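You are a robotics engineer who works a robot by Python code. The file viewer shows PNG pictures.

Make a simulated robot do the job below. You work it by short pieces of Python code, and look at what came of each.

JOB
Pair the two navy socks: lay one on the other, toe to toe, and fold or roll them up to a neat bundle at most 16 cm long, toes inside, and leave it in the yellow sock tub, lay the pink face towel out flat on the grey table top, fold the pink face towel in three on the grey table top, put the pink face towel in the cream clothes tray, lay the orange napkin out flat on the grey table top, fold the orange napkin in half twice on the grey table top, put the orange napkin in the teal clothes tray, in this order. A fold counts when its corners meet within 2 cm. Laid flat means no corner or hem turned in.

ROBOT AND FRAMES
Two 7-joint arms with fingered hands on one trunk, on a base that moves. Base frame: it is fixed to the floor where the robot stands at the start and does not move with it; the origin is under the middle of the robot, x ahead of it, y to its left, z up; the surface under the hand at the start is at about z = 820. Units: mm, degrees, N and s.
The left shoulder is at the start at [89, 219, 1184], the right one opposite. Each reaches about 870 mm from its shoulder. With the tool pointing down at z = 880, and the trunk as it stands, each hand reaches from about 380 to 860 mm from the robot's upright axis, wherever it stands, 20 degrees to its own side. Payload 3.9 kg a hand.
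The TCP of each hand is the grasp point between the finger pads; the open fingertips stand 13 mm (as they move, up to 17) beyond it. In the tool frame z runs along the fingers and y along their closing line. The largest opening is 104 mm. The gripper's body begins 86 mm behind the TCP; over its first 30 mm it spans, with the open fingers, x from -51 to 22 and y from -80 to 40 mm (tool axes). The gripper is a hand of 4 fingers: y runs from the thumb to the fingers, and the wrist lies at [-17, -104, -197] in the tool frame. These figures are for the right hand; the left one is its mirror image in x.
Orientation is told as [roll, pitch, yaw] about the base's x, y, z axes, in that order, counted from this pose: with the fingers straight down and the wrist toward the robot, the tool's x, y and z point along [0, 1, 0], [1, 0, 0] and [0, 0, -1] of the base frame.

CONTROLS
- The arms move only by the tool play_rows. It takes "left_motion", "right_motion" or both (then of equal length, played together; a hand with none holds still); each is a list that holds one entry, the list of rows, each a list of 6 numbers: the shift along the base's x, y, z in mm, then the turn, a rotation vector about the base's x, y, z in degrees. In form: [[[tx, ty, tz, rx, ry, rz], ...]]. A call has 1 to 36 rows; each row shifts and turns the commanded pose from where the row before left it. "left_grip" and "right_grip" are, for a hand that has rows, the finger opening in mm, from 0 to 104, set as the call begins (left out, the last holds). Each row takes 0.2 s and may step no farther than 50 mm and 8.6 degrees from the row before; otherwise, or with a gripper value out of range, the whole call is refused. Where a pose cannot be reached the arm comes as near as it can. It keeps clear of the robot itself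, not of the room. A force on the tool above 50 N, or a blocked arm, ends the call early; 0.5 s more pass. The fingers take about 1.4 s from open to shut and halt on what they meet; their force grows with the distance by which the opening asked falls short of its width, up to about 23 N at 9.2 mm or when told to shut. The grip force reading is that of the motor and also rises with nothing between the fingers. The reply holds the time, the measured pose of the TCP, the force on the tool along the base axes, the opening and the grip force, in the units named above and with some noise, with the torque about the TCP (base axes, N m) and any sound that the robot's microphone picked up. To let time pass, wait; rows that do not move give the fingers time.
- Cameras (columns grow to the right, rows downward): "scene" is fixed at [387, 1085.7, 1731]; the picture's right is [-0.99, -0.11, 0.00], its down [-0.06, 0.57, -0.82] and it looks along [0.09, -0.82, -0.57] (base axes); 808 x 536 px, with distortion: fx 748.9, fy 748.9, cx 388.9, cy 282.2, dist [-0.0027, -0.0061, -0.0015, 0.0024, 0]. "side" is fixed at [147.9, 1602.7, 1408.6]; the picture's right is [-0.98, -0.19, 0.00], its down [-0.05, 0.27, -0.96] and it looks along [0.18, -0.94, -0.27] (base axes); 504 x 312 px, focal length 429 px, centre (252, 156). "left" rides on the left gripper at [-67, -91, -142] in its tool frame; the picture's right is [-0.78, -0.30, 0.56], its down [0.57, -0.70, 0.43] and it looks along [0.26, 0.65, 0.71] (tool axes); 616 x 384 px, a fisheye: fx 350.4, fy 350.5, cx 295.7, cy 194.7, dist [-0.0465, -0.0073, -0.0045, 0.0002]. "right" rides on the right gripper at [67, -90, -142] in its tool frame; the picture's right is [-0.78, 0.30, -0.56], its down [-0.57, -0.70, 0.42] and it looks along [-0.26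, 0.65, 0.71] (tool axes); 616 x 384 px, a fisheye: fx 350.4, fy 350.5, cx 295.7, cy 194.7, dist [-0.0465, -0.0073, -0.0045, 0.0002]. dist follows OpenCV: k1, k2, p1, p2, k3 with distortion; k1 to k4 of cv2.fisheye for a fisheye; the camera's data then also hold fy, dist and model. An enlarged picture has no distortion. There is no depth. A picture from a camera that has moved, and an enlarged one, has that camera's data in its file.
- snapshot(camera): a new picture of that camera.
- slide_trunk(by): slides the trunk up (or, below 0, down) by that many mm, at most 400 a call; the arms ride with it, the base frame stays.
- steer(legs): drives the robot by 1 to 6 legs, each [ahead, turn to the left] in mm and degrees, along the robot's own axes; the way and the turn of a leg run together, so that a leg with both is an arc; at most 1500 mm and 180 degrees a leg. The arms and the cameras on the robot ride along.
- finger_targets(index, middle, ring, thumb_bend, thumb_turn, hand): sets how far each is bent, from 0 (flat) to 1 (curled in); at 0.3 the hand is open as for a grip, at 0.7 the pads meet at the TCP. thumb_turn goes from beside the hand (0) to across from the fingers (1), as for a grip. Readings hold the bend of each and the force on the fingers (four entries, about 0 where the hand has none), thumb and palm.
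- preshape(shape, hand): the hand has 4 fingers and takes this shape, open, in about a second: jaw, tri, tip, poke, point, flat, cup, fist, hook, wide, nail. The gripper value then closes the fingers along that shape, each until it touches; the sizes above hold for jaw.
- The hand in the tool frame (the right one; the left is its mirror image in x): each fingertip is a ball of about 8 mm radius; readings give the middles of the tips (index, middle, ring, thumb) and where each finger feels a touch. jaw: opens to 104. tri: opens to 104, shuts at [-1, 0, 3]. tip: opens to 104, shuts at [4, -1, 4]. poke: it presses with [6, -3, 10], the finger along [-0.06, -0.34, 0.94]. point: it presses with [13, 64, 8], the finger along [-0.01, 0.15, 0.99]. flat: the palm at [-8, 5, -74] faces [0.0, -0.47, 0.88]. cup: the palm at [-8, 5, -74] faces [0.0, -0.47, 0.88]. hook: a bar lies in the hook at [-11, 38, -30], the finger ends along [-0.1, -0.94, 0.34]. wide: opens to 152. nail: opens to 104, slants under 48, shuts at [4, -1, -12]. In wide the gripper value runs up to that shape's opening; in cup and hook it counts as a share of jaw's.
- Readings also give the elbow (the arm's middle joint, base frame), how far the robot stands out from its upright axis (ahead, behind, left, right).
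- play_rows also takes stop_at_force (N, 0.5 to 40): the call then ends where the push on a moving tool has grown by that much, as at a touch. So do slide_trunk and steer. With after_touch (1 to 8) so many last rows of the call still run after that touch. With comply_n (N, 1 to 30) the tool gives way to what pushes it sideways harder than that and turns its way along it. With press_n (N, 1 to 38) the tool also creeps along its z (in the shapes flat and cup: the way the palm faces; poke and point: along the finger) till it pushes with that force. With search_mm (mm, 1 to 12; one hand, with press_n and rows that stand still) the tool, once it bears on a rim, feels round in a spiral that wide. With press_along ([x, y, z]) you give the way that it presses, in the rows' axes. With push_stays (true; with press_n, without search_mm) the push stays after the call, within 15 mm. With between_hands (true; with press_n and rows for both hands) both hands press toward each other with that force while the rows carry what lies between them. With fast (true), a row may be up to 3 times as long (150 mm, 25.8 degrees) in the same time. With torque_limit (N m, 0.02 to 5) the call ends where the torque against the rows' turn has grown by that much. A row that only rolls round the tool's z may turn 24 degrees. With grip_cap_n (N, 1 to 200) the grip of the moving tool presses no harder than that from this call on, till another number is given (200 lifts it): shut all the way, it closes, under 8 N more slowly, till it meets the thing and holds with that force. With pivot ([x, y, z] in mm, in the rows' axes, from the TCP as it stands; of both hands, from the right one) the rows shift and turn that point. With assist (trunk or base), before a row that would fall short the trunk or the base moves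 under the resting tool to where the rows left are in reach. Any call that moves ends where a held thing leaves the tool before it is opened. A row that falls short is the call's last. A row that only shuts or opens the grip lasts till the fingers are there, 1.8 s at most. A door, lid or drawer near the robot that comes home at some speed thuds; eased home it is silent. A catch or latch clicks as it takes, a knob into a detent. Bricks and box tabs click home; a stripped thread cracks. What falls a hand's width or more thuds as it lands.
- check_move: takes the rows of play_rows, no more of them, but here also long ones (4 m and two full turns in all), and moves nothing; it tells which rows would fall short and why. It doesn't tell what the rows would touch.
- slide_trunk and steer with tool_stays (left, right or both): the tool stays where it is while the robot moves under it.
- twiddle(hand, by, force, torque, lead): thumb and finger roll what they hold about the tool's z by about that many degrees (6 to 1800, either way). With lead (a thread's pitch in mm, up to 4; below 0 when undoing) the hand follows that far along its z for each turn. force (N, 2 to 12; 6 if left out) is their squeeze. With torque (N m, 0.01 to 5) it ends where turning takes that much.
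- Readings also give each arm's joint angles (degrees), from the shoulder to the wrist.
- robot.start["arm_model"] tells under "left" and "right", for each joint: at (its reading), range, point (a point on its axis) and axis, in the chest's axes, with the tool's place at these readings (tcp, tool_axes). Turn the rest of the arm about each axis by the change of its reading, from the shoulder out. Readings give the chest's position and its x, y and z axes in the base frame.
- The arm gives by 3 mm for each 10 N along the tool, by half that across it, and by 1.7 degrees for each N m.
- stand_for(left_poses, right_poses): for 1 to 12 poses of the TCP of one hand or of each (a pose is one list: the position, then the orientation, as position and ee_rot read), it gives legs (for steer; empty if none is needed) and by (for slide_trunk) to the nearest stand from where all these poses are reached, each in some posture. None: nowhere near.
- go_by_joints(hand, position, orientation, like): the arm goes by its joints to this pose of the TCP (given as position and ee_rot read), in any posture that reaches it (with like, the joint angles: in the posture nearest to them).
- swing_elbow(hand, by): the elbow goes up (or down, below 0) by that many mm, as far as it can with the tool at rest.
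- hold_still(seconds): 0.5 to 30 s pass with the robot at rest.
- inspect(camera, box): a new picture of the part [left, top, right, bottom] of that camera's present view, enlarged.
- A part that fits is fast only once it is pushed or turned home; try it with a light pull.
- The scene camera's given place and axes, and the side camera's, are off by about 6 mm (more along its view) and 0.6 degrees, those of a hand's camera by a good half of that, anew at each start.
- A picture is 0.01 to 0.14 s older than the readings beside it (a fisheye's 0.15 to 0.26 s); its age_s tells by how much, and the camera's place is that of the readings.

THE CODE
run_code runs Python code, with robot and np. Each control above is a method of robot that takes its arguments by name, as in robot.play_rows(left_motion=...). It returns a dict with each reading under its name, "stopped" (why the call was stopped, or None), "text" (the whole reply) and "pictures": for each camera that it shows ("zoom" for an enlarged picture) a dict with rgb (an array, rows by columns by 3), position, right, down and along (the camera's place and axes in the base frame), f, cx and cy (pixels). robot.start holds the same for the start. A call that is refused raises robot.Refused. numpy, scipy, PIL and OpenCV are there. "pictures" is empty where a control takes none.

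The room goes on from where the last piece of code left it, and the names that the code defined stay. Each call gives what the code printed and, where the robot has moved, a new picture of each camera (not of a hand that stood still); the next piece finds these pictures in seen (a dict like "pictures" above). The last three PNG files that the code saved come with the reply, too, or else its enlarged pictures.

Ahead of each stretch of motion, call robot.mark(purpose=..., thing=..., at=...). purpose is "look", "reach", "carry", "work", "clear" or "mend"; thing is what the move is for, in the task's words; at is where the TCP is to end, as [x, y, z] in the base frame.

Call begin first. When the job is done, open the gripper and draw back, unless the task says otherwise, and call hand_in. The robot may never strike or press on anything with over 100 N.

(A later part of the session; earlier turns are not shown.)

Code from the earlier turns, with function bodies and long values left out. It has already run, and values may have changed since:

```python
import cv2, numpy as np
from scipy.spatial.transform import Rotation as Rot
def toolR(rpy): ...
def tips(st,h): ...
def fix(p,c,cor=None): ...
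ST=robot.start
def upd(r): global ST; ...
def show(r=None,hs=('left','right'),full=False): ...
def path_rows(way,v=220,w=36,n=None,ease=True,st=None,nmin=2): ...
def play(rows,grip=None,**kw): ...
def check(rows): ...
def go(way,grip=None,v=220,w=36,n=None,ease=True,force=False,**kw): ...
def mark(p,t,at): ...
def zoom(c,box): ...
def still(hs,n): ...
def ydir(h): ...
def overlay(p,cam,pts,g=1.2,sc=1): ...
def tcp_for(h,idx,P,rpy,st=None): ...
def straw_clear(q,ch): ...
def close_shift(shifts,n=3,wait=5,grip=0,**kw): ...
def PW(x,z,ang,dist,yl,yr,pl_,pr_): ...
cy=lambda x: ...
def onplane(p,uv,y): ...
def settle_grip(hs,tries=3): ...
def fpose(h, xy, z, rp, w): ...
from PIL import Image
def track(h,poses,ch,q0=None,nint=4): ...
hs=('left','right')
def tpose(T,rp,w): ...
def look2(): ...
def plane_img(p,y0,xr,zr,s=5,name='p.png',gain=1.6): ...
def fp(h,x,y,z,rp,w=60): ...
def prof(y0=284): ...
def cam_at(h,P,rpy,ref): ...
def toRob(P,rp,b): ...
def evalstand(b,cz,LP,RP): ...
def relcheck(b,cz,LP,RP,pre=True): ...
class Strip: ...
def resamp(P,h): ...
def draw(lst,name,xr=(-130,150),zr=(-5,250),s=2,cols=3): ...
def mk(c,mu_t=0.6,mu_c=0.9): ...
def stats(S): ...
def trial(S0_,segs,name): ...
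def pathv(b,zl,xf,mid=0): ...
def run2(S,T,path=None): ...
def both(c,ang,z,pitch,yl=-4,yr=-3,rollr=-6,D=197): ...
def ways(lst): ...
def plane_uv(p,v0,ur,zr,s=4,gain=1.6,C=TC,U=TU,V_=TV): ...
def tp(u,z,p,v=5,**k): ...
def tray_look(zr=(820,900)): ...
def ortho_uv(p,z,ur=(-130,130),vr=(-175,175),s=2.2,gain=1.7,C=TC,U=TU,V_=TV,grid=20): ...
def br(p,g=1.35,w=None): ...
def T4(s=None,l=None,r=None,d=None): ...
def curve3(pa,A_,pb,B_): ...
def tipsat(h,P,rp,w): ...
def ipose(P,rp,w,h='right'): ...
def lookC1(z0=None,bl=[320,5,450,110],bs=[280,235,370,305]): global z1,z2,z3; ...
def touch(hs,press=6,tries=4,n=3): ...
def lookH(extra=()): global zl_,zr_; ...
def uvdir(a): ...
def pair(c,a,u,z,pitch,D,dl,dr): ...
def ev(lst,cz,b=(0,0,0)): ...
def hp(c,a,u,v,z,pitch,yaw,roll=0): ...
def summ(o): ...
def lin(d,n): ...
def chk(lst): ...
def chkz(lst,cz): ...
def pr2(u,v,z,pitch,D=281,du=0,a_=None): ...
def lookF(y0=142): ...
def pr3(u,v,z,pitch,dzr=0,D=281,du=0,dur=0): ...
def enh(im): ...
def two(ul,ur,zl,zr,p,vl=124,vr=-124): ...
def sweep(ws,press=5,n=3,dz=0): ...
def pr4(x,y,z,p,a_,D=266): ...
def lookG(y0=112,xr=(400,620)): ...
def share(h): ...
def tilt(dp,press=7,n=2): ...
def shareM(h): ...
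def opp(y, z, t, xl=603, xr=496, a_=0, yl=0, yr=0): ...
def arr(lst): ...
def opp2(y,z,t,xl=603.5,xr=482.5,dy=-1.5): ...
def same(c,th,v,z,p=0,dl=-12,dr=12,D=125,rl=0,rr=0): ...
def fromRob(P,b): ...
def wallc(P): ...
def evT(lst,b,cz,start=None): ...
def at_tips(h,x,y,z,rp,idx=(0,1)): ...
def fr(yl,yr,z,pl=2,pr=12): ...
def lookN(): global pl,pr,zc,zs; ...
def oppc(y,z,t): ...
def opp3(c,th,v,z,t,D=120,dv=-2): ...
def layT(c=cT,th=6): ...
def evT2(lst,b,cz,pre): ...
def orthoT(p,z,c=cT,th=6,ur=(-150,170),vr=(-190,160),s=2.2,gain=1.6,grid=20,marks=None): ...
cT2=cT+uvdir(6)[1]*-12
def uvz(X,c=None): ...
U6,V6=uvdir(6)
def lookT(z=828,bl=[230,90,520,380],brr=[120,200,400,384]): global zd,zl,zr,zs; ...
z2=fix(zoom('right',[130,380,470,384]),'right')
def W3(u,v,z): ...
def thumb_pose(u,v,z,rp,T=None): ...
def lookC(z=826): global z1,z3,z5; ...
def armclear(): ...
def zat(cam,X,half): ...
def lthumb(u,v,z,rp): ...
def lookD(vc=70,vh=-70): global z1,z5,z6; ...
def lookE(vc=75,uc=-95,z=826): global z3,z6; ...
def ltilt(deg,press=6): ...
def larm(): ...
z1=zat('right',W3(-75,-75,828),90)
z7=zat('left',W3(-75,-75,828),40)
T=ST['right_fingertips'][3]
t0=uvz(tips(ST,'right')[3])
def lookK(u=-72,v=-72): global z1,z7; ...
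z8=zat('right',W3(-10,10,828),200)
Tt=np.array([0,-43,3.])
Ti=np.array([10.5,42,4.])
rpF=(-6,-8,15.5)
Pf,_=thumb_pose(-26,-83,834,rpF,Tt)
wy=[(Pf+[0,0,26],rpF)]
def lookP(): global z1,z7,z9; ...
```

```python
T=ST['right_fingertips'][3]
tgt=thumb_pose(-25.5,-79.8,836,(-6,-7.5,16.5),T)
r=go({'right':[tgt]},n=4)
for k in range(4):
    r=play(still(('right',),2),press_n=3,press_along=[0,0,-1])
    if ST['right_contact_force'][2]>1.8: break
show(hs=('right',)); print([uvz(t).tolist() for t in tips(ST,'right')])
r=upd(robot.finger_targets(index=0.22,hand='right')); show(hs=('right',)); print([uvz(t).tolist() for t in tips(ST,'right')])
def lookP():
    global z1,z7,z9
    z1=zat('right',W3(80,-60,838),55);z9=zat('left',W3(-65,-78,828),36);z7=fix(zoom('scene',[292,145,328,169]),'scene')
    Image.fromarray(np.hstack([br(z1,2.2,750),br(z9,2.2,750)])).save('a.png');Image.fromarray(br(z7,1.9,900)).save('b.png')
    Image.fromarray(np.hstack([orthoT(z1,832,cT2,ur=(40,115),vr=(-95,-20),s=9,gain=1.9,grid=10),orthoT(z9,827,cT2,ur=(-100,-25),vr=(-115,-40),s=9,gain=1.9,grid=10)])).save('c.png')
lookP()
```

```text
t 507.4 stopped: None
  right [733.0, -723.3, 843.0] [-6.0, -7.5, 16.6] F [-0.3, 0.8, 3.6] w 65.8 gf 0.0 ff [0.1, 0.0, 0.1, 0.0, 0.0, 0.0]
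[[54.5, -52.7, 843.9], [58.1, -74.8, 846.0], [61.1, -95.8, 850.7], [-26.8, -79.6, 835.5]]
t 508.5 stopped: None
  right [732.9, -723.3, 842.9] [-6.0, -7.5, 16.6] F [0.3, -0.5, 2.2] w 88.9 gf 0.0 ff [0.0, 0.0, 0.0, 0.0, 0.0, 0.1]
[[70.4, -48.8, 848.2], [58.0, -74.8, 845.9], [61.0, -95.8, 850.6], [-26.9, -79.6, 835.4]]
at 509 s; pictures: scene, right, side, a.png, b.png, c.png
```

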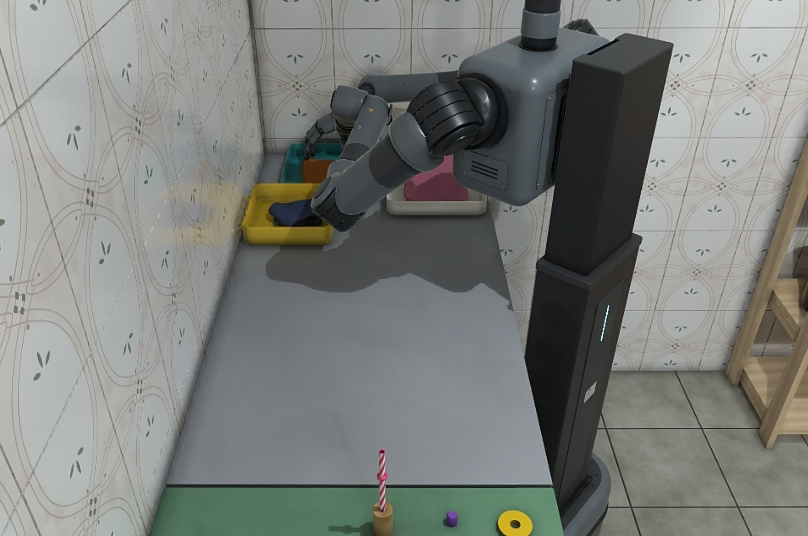

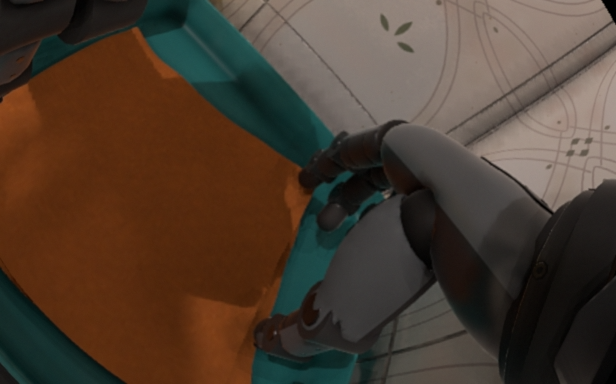

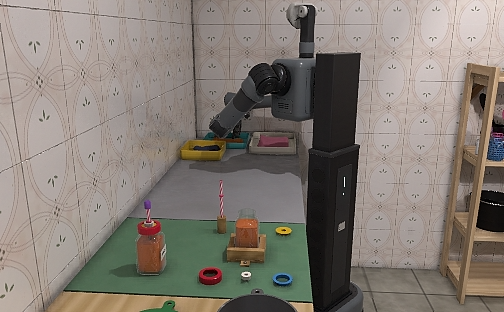

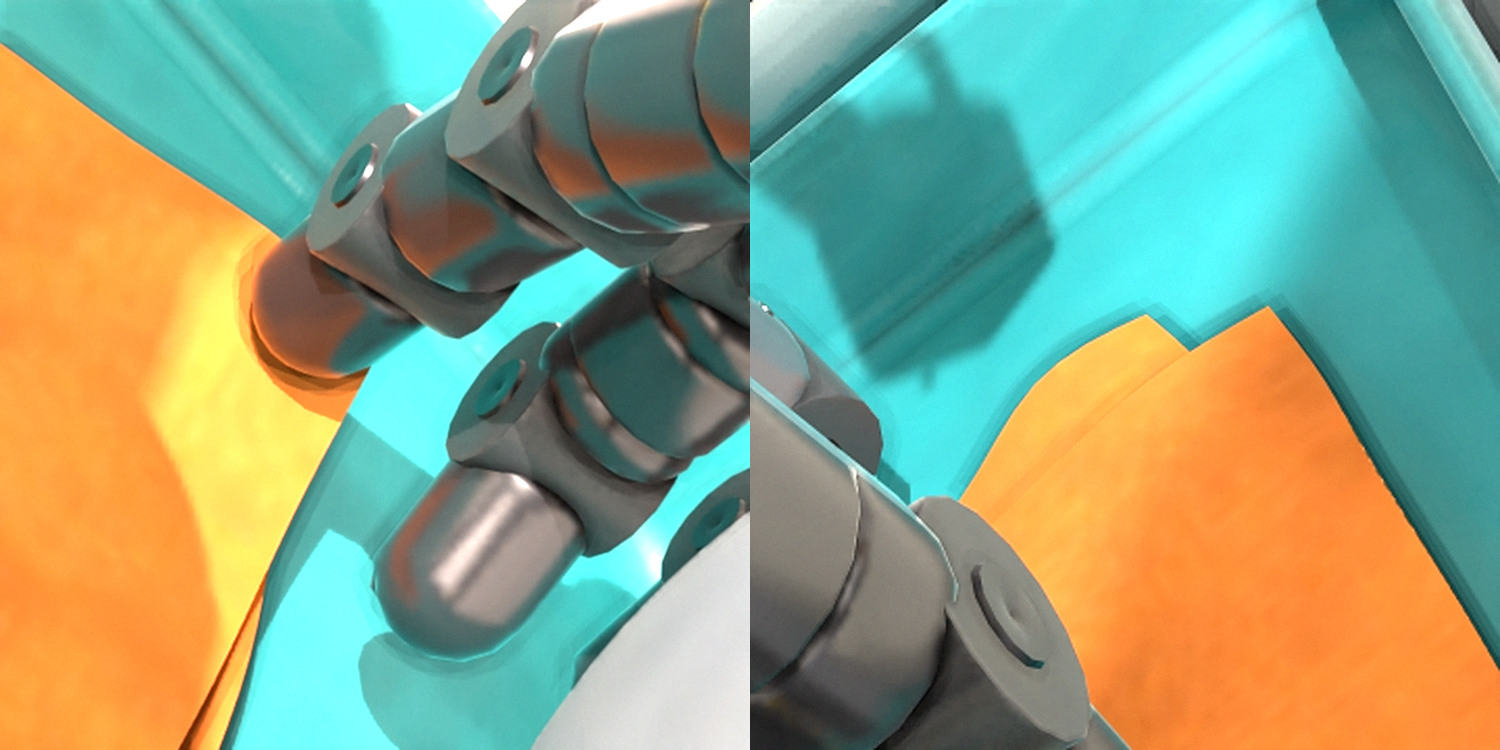

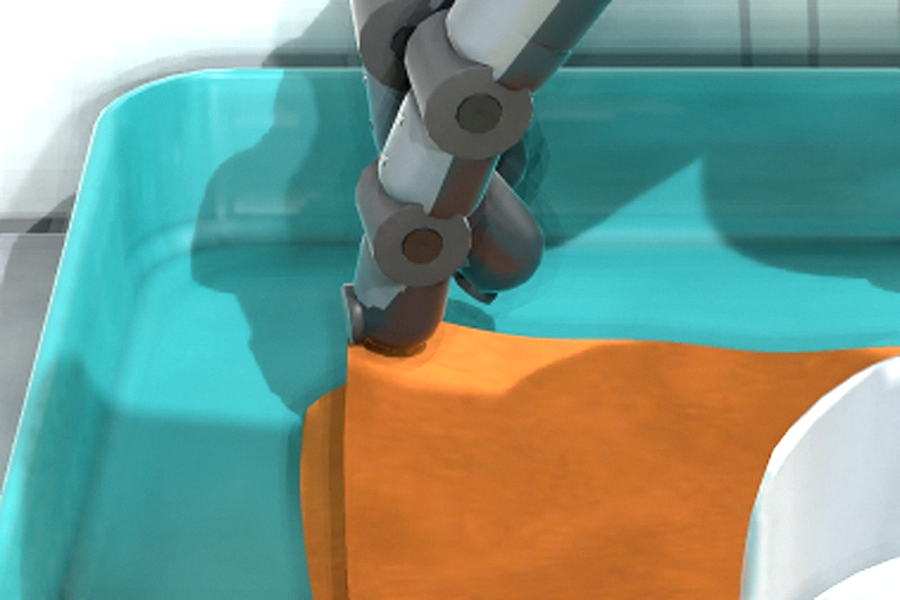

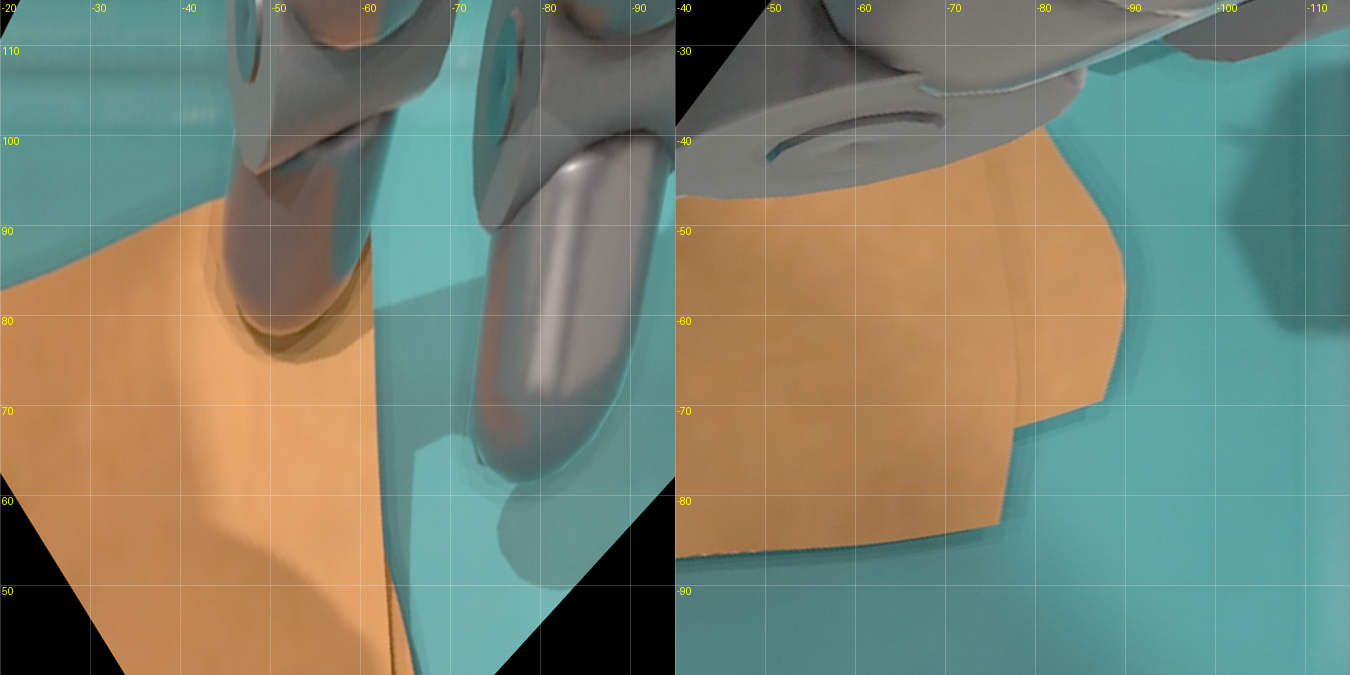

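```python
def rtilt(deg,press=3):
    T=tips(ST,'right');P=np.array(ST['right_position']);piv=T[3]
    U=ydir('right')*[1,1,0];U/=np.linalg.norm(U);Vv=np.cross([0,0,1],U)
    R=Rot.from_rotvec(Vv*deg,degrees=True);d=piv+R.apply(P-piv)-P
    return play({'right':np.vstack([np.tile(np.r_[d,Vv*deg]/3,(3,1))])},press_n=press,press_along=[0,0,-1])
r=rtilt(4.5); show(hs=('right',)); print([uvz(t).tolist() for t in tips(ST,'right')])
r=upd(robot.finger_targets(index=0.06,middle=0.06,ring=0.06,hand='right')); show(hs=('right',)); print([uvz(t).tolist() for t in tips(ST,'right')])
lookP()
```

```text
t 509.5 stopped: None
  right [733.5, -724.5, 839.5] [-6.0, -3.1, 16.6] F [0.6, -0.1, 0.8] w 99.5 gf 0.2 ff [0.1, 0.0, 0.0, 0.1, 0.0, 0.1]
[[81.3, -46.2, 844.1], [58.6, -76.0, 839.3], [62.0, -97.0, 844.0], [-26.8, -80.9, 835.3]]
t 510.8 stopped: None
  right [733.6, -724.5, 839.7] [-5.9, -3.2, 16.6] F [-0.8, 0.1, 0.7] w 114.8 gf 0.0 ff [0.0, 0.1, 0.1, 0.1, 0.0, 0.1]
[[94.5, -40.9, 854.5], [99.1, -68.1, 851.0], [100.1, -92.8, 859.8], [-28.1, -81.1, 835.3]]
at 511 s; pictures: scene, right, side, a.png, b.png, c.png
```

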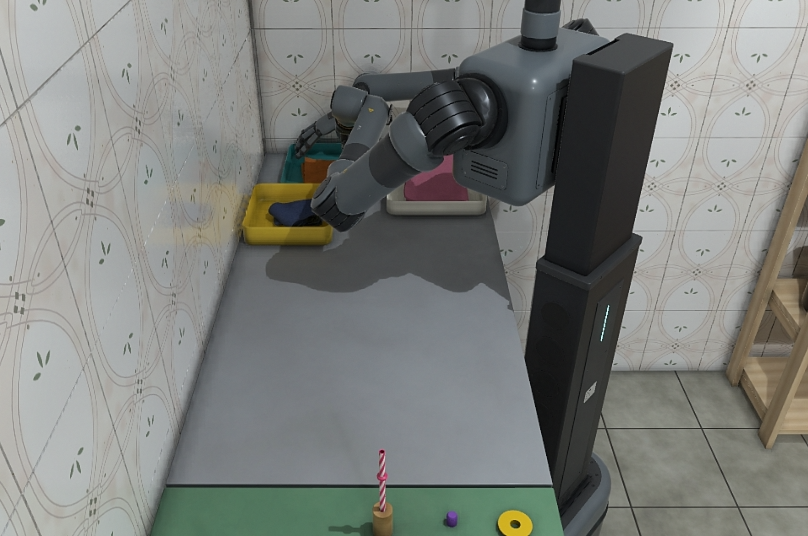

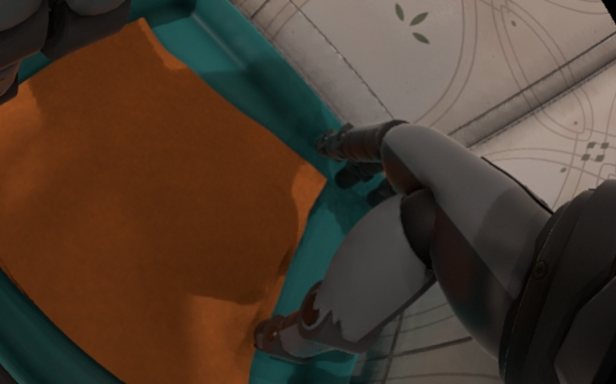

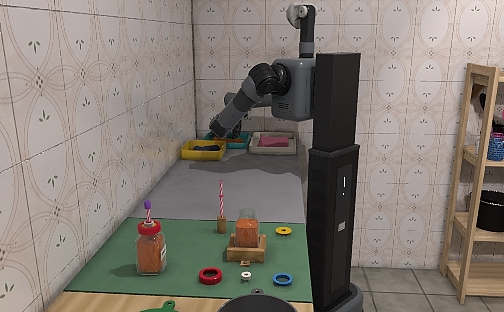

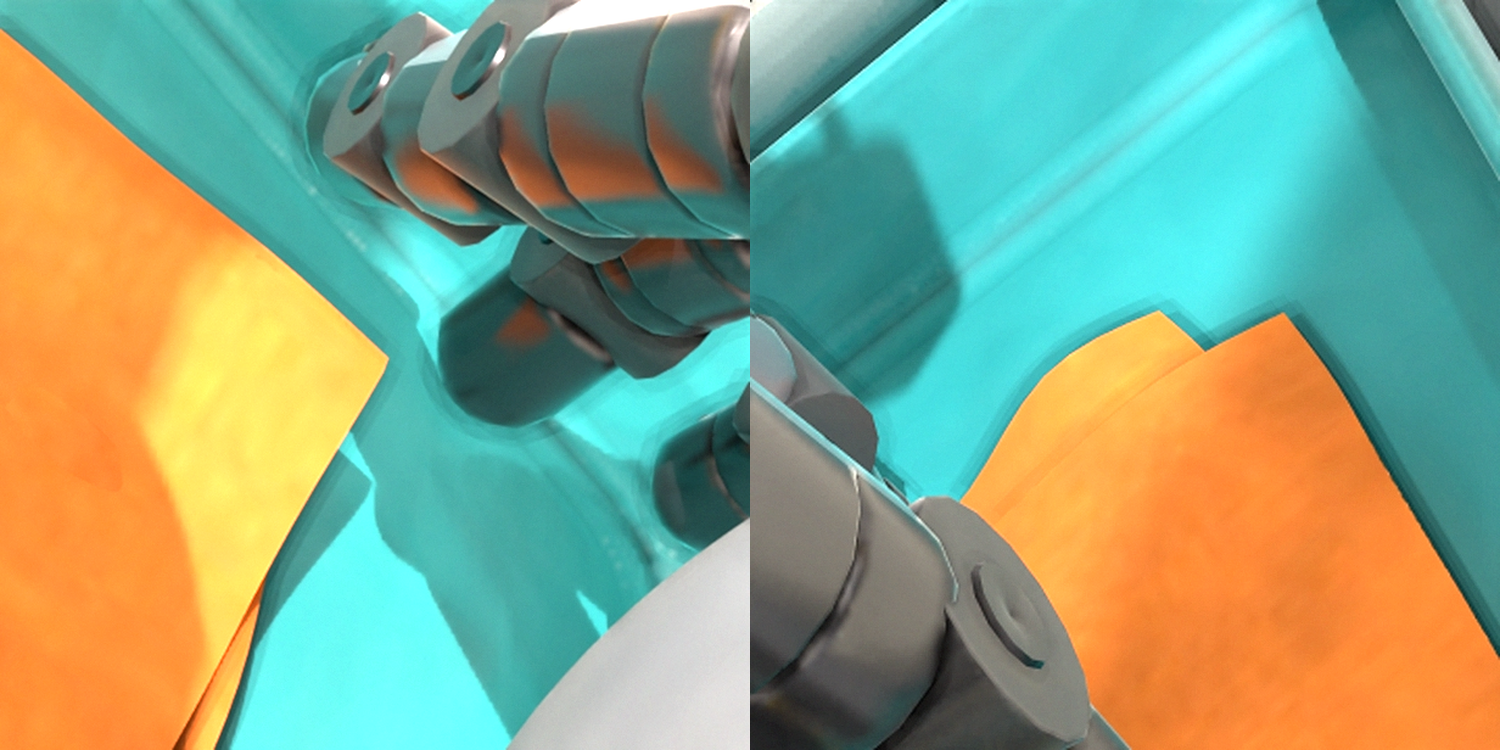

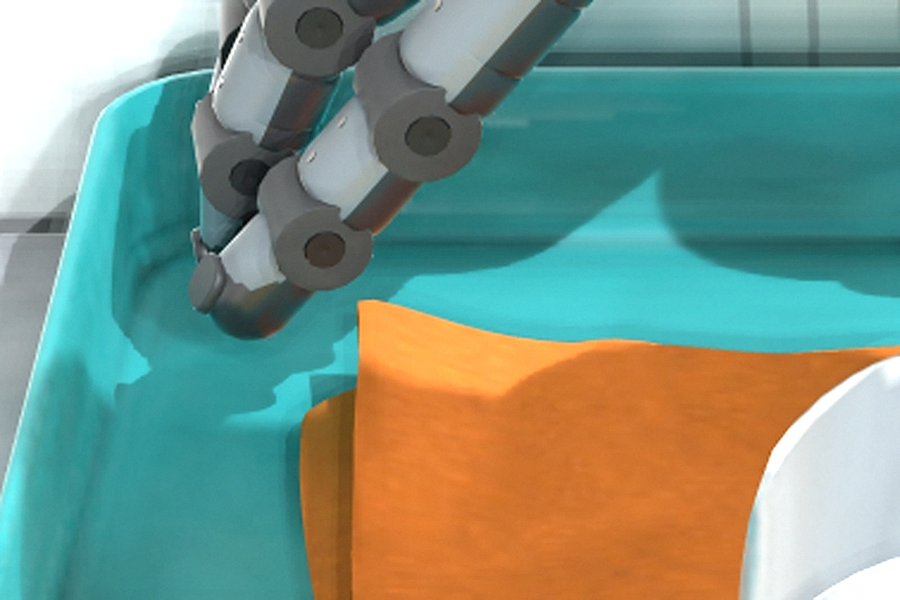

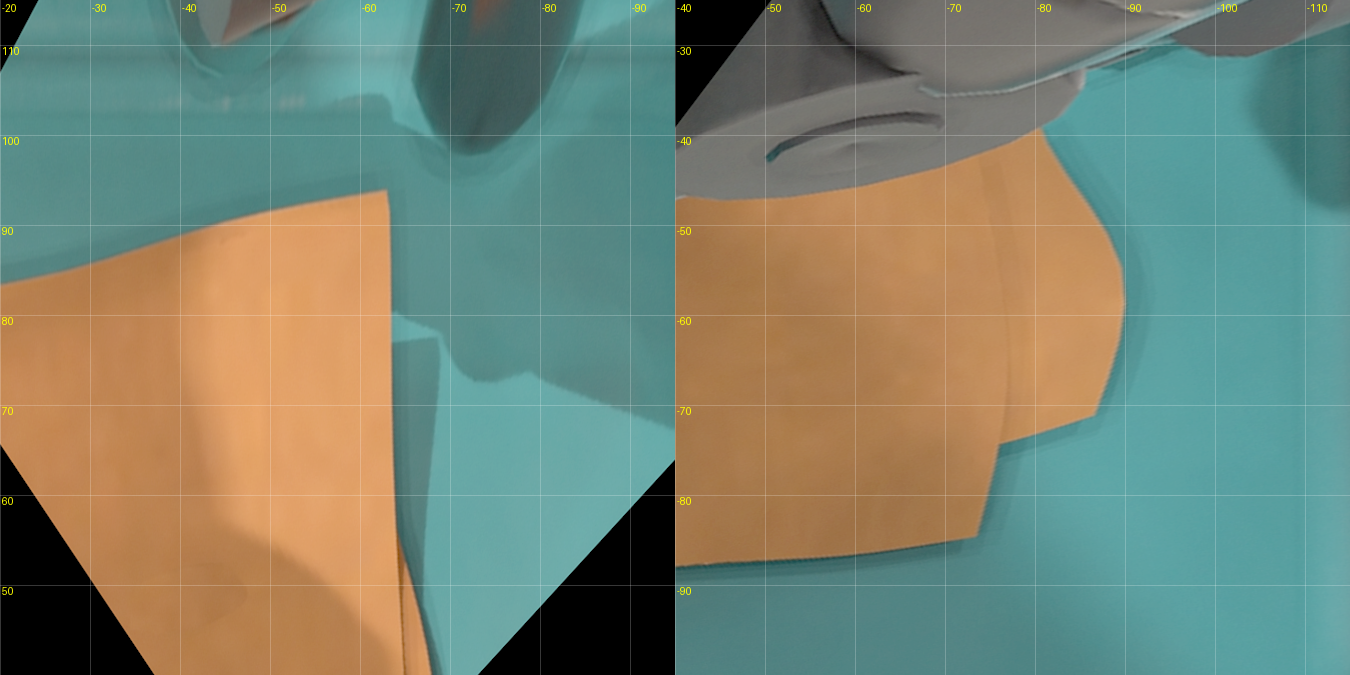

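```python
print(ST['left_fingertips'],ST['left_shape'])
Ti=np.array([-9.5,24,4.5]);Tt_=np.array([0.5,-25,3.])
rpL=(6,0,-75)
PL=W3(78,-50,837)-toolR(rpL)@Ti;print('left tcp',uvz(PL),'thumb',uvz(PL+toolR(rpL)@Tt_),'curled',uvz(PL+toolR(rpL)@[30,-7,-50]))
rpR2=(-7,-9,15);TR=[0,-49,3]
PR,_=thumb_pose(-65,-83.5,835,rpR2,TR);print('right',uvz(PR),[uvz(t).tolist() for t in tipsat('right',PR,rpR2,80)],'wrist',uvz(PR+toolR(rpR2)@[-17,-104,-197]))
P0=np.array(ST['right_position']);L0=np.array(ST['left_position'])
first=[((L0+[8,0,8],(0,0,-82)),(P0+[0,0,24],(-6,-5,16.5)))]
lst=[((W3(10,50,915),(2,0,-80)),(PR+np.r_[U6*12,34],rpR2)),((PL+[0,0,45],rpL),(PR+[0,0,24],rpR2)),((PL+[0,0,24],rpL),(PR+[0,0,20],rpR2))]
print(chk(first+lst+[((PL,rpL),(PR,rpR2))]))
```

```text
[[-7.8, 13.0, 3.7], [11.0, -3.8, -45.7], [30.2, -7.4, -53.5], [0.4, -15.3, 2.7]] tip
left tcp [ 83.1 -24.9 842.5] thumb [ 80.   -0.1 839.5] curled [106.3 -14.1 895.3]
right [-17.7 -75.6 845.6] [[28.5, -58.8, 848.0], [31.3, -79.5, 850.5], [33.6, -100.6, 857.1], [-64.0, -83.3, 835.2]] wrist [-150.8  -89.5 1024.5]
(7, False, 'left hand would fall short: row 7 (row 7: the arm is stretched; short by 17.0 mm and 0.0 degrees; the last pose is in reach with the trunk moved by -50.0 mm; with assist the robot looks for a place from which the rows are in reach)\nleft fingertips at the last pose, as now bent (base frame): [[794.0, -687.0, 838.0], [802.0, -667.0, 889.0], [819.0, -659.0, 899.0], [794.0, -658.0, 839.0]]\nright fingertips at the last pose, as now bent (base frame): [[776.0, -694.0, 868.0], [783.0, -719.0, 864.0], [785.0, -745.0, 873.0], [659.0, -742.0, 836.0]]')
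at 511 s; pictures: scene, side
```

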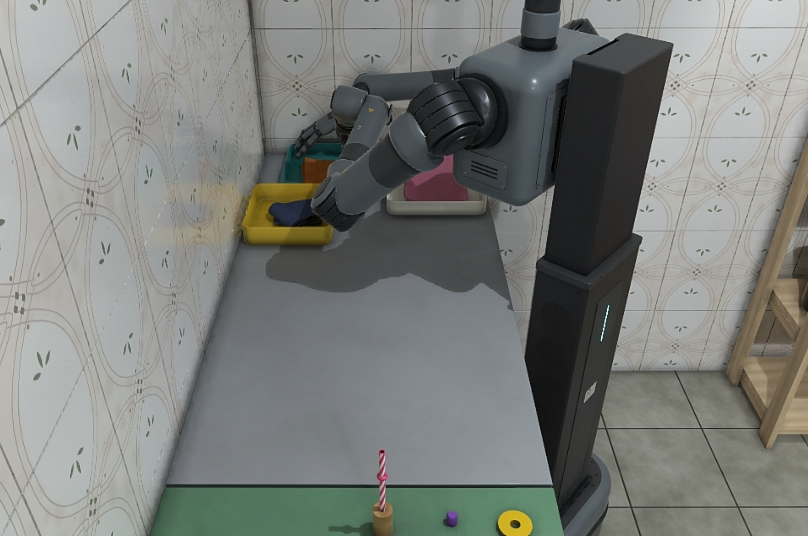

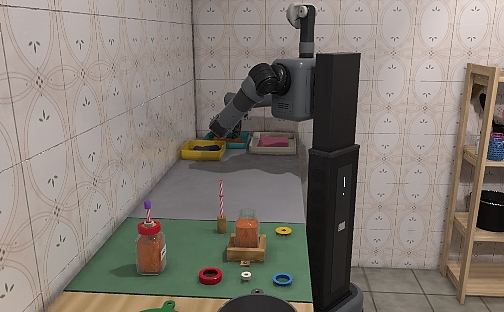

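```python
Ti=np.array([-11.3,45,3.5]);Tt_=np.array([0,-46,2.7])
for rpL in [(6,0,-69),(10,0,-69)]:
    PL=W3(78,-50,837)-toolR(rpL)@Ti;print('left tcp',uvz(PL),'thumb',uvz(PL+toolR(rpL)@Tt_),'cam',uvz(PL+toolR(rpL)@[-67,-91,-142]))
    lst=[((W3(10,55,915),(3,0,-77)),(PR+np.r_[U6*12,34],rpR2)),((PL+[0,0,45],rpL),(PR+[0,0,24],rpR2)),((PL+[0,0,24],rpL),(PR+[0,0,20],rpR2))]
    print(chk(first+lst+[((PL-[0,0,5],rpL),(PR,rpR2))]))
```

```text
left tcp [ 76.9  -3.7 841.7] thumb [ 65.2  40.8 839. ] cam [-25.4  63.1 975.9]
(7, True, '')
left tcp [ 76.5  -3.8 842.4] thumb [ 65.1  40.7 839.8] cam [-34.6  60.6 970.6]
(7, True, '')
at 511 s; pictures: scene, side
```

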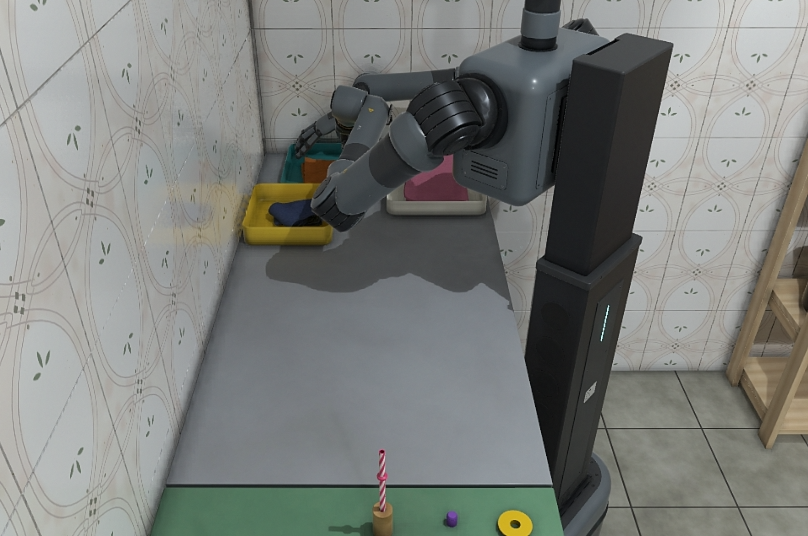

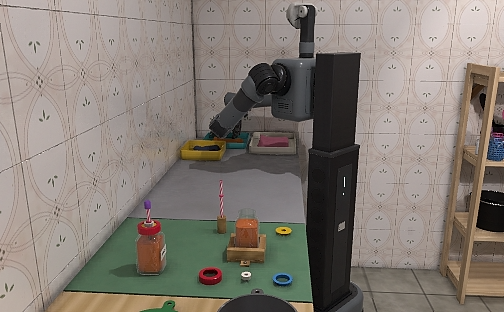

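```python
rpL=(6,0,-69);PL=W3(78,-50,837)-toolR(rpL)@Ti
lst=[((W3(10,55,915),(3,0,-77)),(PR+np.r_[U6*12,34],rpR2)),((PL+[0,0,45],rpL),(PR+[0,0,24],rpR2)),((PL+[0,0,24],rpL),(PR+[0,0,20],rpR2))]
mark('mend','inner corners of the orange napkin',PR)
r=go(ways(first),n=2); print(r['stopped'])
if not r['stopped']:
    r=go(ways(lst),grip={'left':72,'right':80},v=120); show(); armclear()
for h in hs: print(h,[uvz(t).tolist() for t in tips(ST,h)])
def lookQ():
    global z1,z7,z9,z2
    z1=zat('left',W3(80,-55,838),45);z9=zat('right',W3(-68,-80,828),70);z7=fix(zoom('scene',[292,145,328,169]),'scene');z2=zat('left',W3(-68,-80,828),45)
    Image.fromarray(np.hstack([br(z1,2.2,520),br(z2,2.2,520),br(z9,2.0,520)])).save('a.png');Image.fromarray(br(z7,1.9,800)).save('b.png')
    Image.fromarray(np.hstack([orthoT(z1,838,cT2,ur=(45,115),vr=(-90,-25),s=8,gain=1.9,grid=10),orthoT(z2,827,cT2,ur=(-105,-35),vr=(-110,-45),s=8,gain=1.9,grid=10),orthoT(z9,827,cT2,ur=(-105,-35),vr=(-110,-45),s=8,gain=1.9,grid=10)])).save('c.png')
lookQ()
```

```text
None
t 514.6 stopped: None
  left [788.7, -651.5, 863.2] [5.8, -0.5, -69.1] F [0.7, 0.3, -0.6] w 74.3 gf 0.0 ff [0.1, 0.0, 0.0, 0.0, 0.0, 0.0]
  right [701.1, -732.5, 865.2] [-6.7, -9.3, 15.1] F [-0.3, -0.3, -0.4] w 79.9 gf 0.1 ff [0.0, 0.1, 0.0, 0.1, 0.0, 0.0]
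wall clearance elbow, wrist 143.0 53.0
left [[77.9, -50.0, 858.9], [82.3, 0.0, 909.7], [99.1, 8.3, 919.4], [66.2, 37.5, 859.7]]
right [[26.5, -59.4, 867.3], [31.4, -80.7, 870.0], [33.0, -103.5, 876.9], [-65.2, -84.7, 854.9]]
at 515 s; pictures: scene, right, left, side, a.png, b.png, c.png
```

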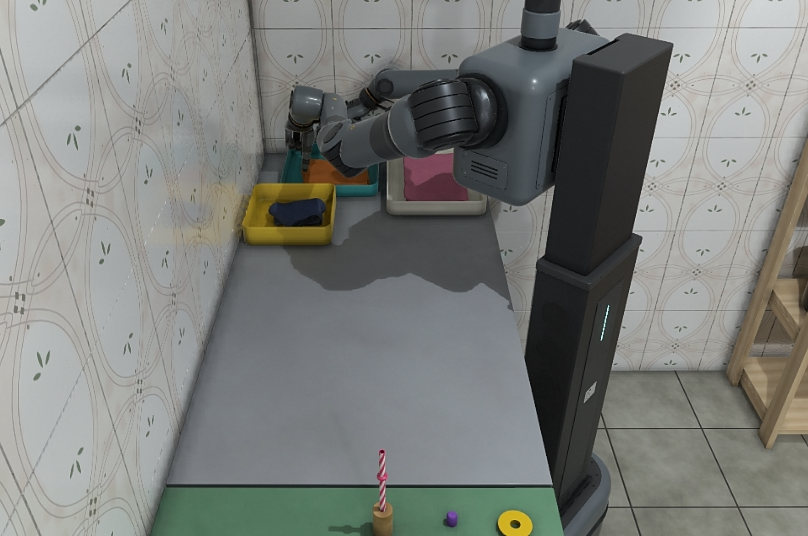

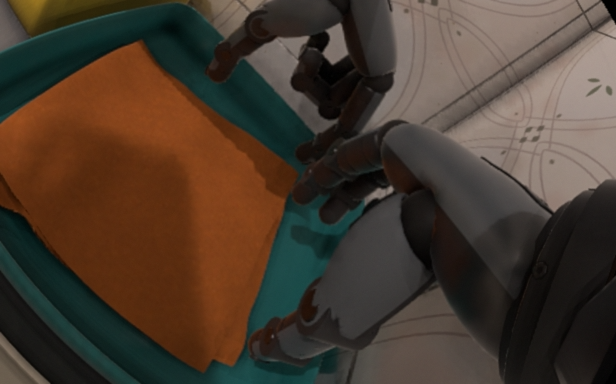

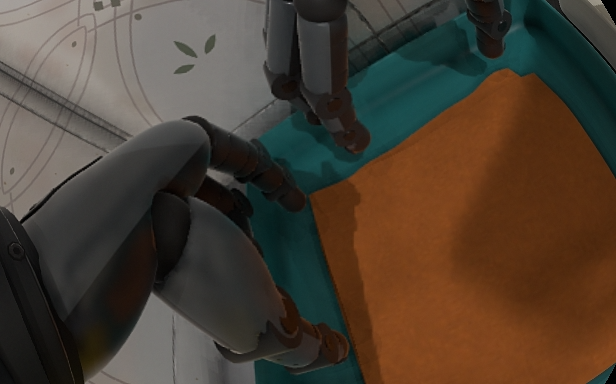

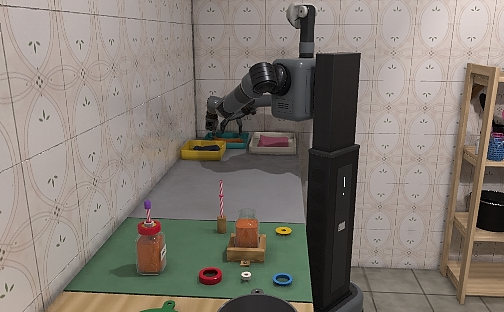

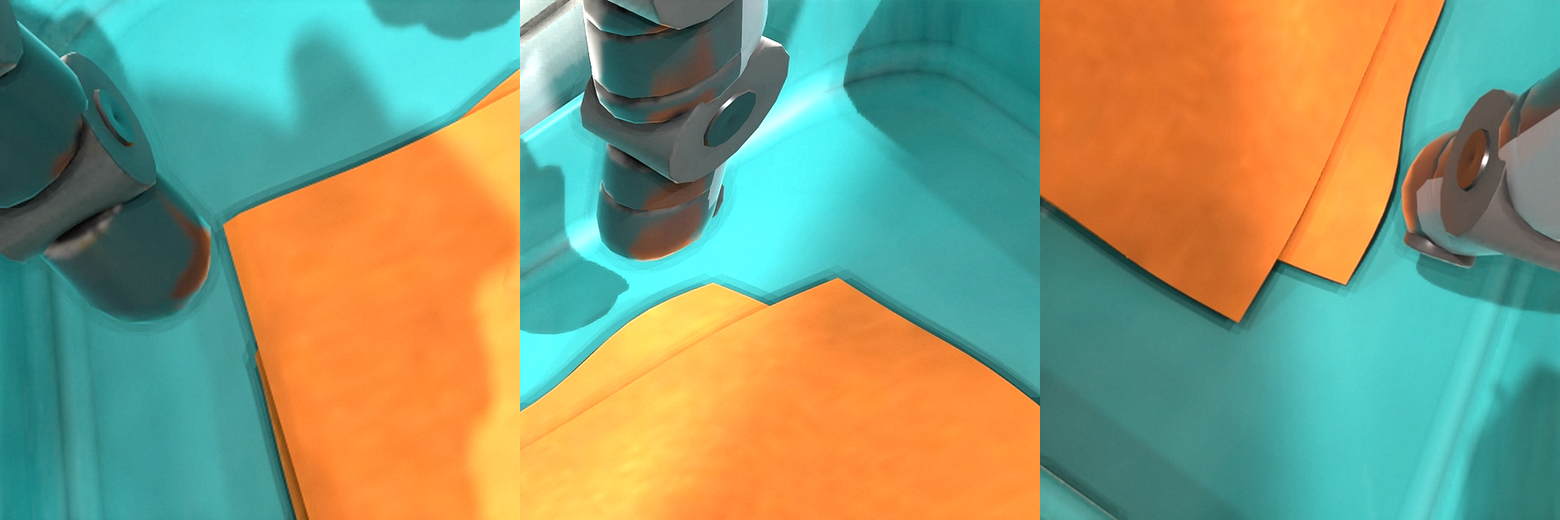

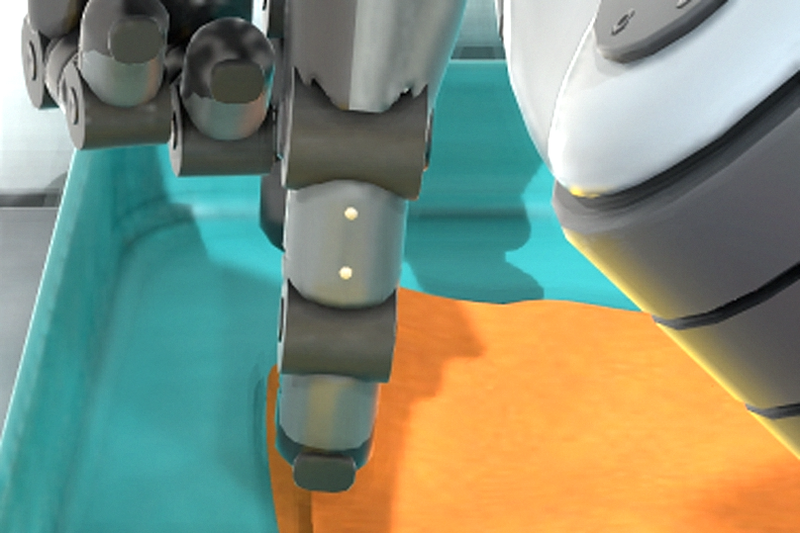

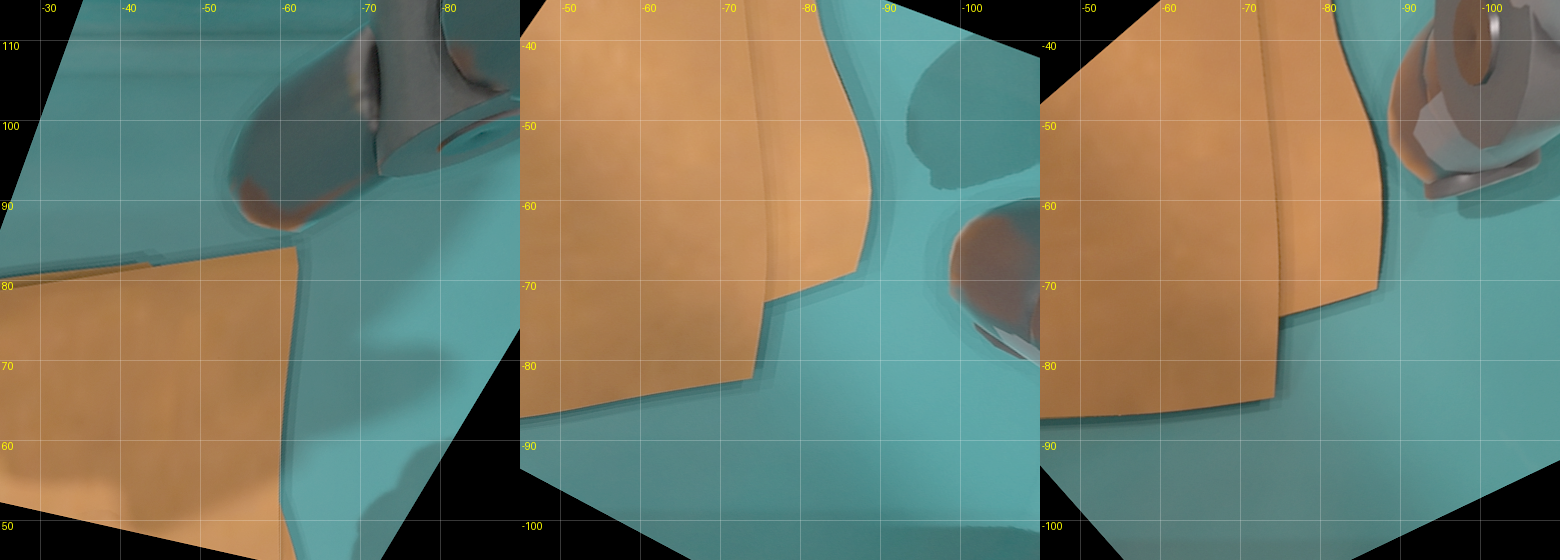

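```python
tl=uvz(tips(ST,'left')[0]);tr=uvz(tips(ST,'right')[3])
dl=np.r_[U6*(79.5-tl[0])+V6*(-52-tl[1]),838-tl[2]];dr=np.r_[U6*(-63-tr[0])+V6*(-84-tr[1]),840-tr[2]]
r=play({'left':lin(dl,3),'right':lin(dr,3)});print(r['stopped'])
for k in range(4):
    r=play(still(('left',),2),press_n=6,press_along=[0,0,-1])
    if ST['left_contact_force'][2]>4: break
for k in range(4):
    r=play(still(('right',),2),press_n=3,press_along=[0,0,-1])
    if ST['right_contact_force'][2]>1.8: break
show();print(uvz(tips(ST,'left')[0]),uvz(tips(ST,'left')[3]),uvz(tips(ST,'right')[3]))
r=play({'right':lin(np.r_[U6*-10,0],3)},press_n=2.5,press_along=[0,0,-1]); show(); print(uvz(tips(ST,'right')[3]))
lookQ()
```

```text
None
t 519.7 stopped: None
  left [791.4, -653.5, 837.3] [5.7, -0.6, -68.9] F [-0.2, 0.1, 4.7] w 73.5 gf 0.0 ff [0.1, 0.1, 0.0, 0.0, 0.0, 0.1]
  right [702.2, -730.5, 845.4] [-6.7, -9.1, 15.2] F [0.2, -0.2, 1.9] w 80.0 gf 0.2 ff [0.0, 0.0, 0.0, 0.1, 0.0, 0.1]
[ 80.6 -52.5 831.5] [ 67.3  36.5 833.5] [-63.9 -82.9 835.3]
t 520.9 stopped: None
  left [790.9, -652.4, 836.2] [5.8, -0.5, -69.1] F [0.1, -0.3, 3.3] w 69.9 gf 0.1 ff [0.1, 0.0, 0.0, 0.1, 0.0, 0.0]
  right [692.6, -732.1, 844.7] [-6.7, -9.2, 15.1] F [1.4, 1.0, 3.1] w 79.5 gf 0.1 ff [0.0, 0.0, 0.0, 0.0, 0.0, 0.0]
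[-72.8 -83.3 834.2]
at 521 s; pictures: scene, right, left, side, a.png, b.png, c.png
```

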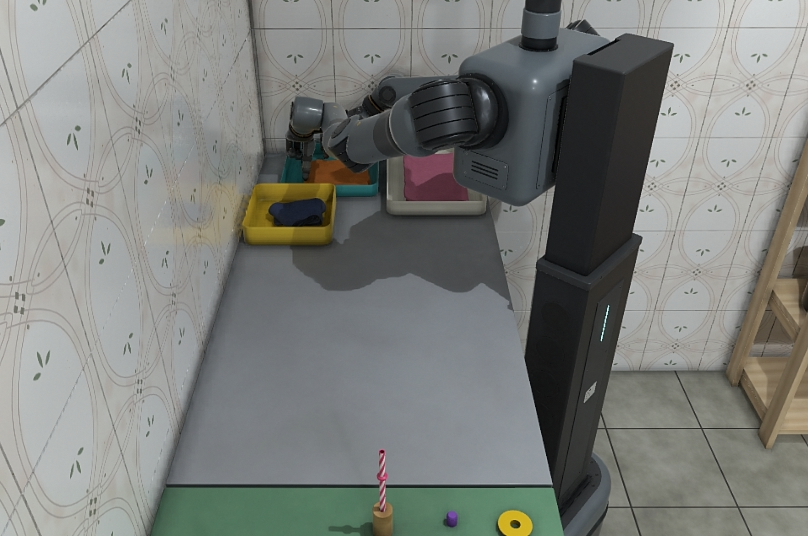

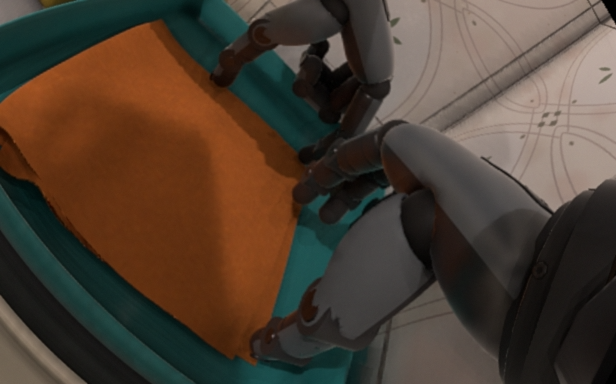

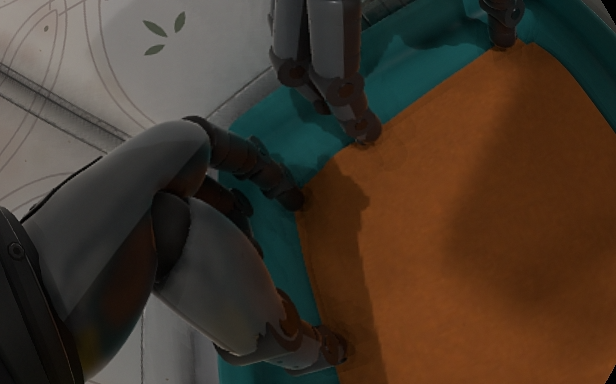

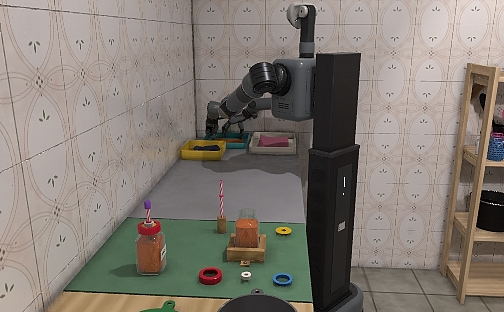

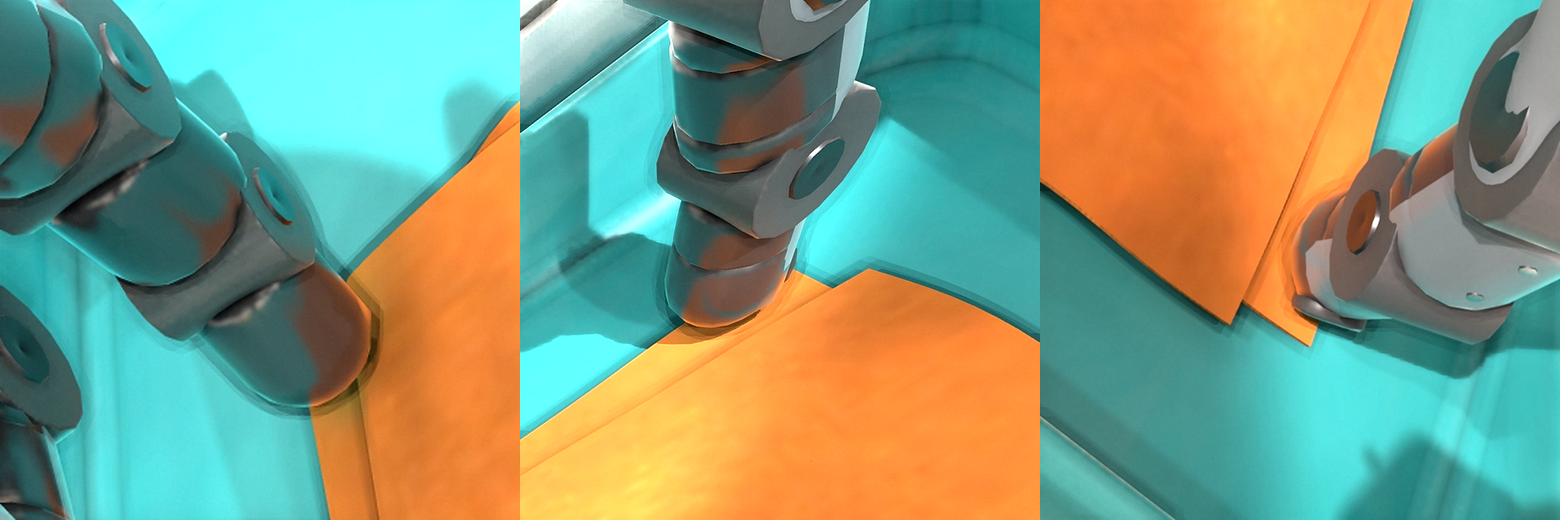

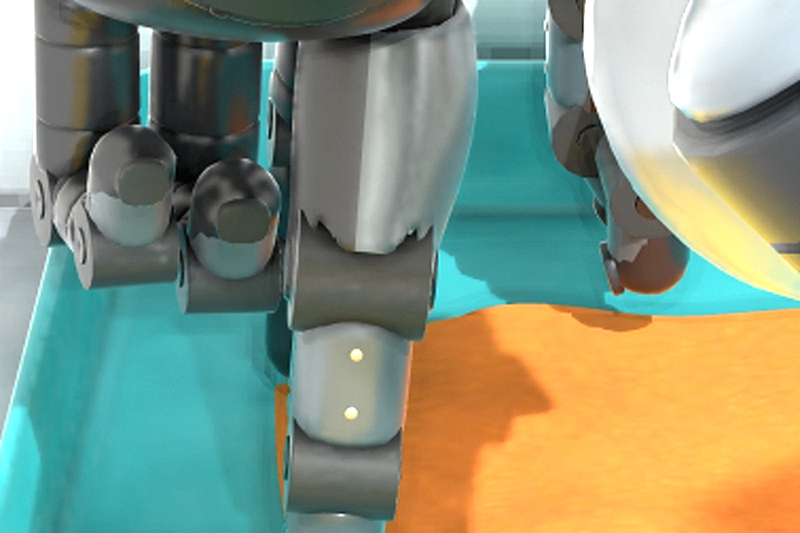

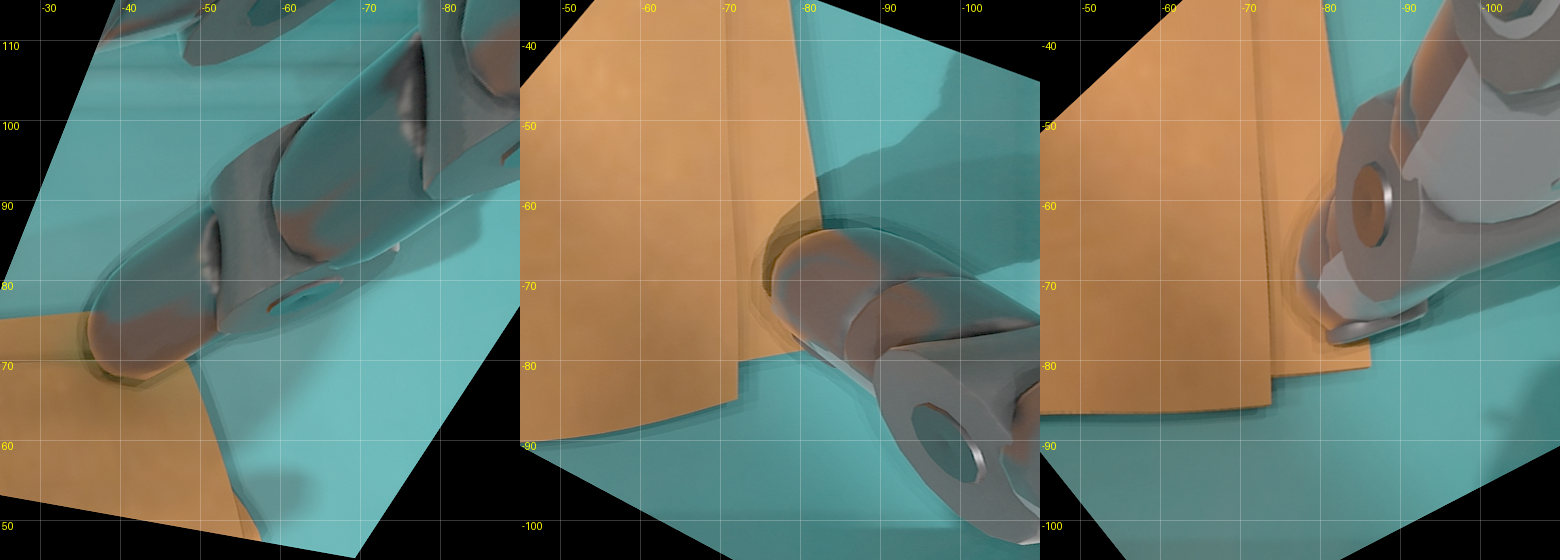

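```python
mark('clear','orange napkin',np.array(ST['right_position'])+[0,0,60])
L0,R0=np.array(ST['left_position']),np.array(ST['right_position'])
r=go(ways([((L0+[0,0,22],rpL),(R0+[0,0,16],rpR2)),((L0+np.r_[V6*15,65],rpL),(R0+np.r_[V6*14,58],rpR2))]),v=110); show(); armclear()
upd(robot.hold_still(seconds=0.5))
lookQ()
```

```text
t 522.3 stopped: None
  left [788.2, -637.2, 898.3] [6.0, 0.3, -68.6] F [0.5, 0.5, 1.0] w 72.5 gf 0.0 ff [0.0, 0.0, 0.1, 0.0, 0.1, 0.0]
  right [690.6, -719.1, 900.8] [-7.1, -8.9, 15.0] F [-0.2, -0.1, 0.3] w 79.7 gf 0.1 ff [0.0, 0.0, 0.0, 0.0, 0.0, 0.0]
wall clearance elbow, wrist 145.0 71.0
at 523 s; pictures: scene, right, left, side, a.png, b.png, c.png
```

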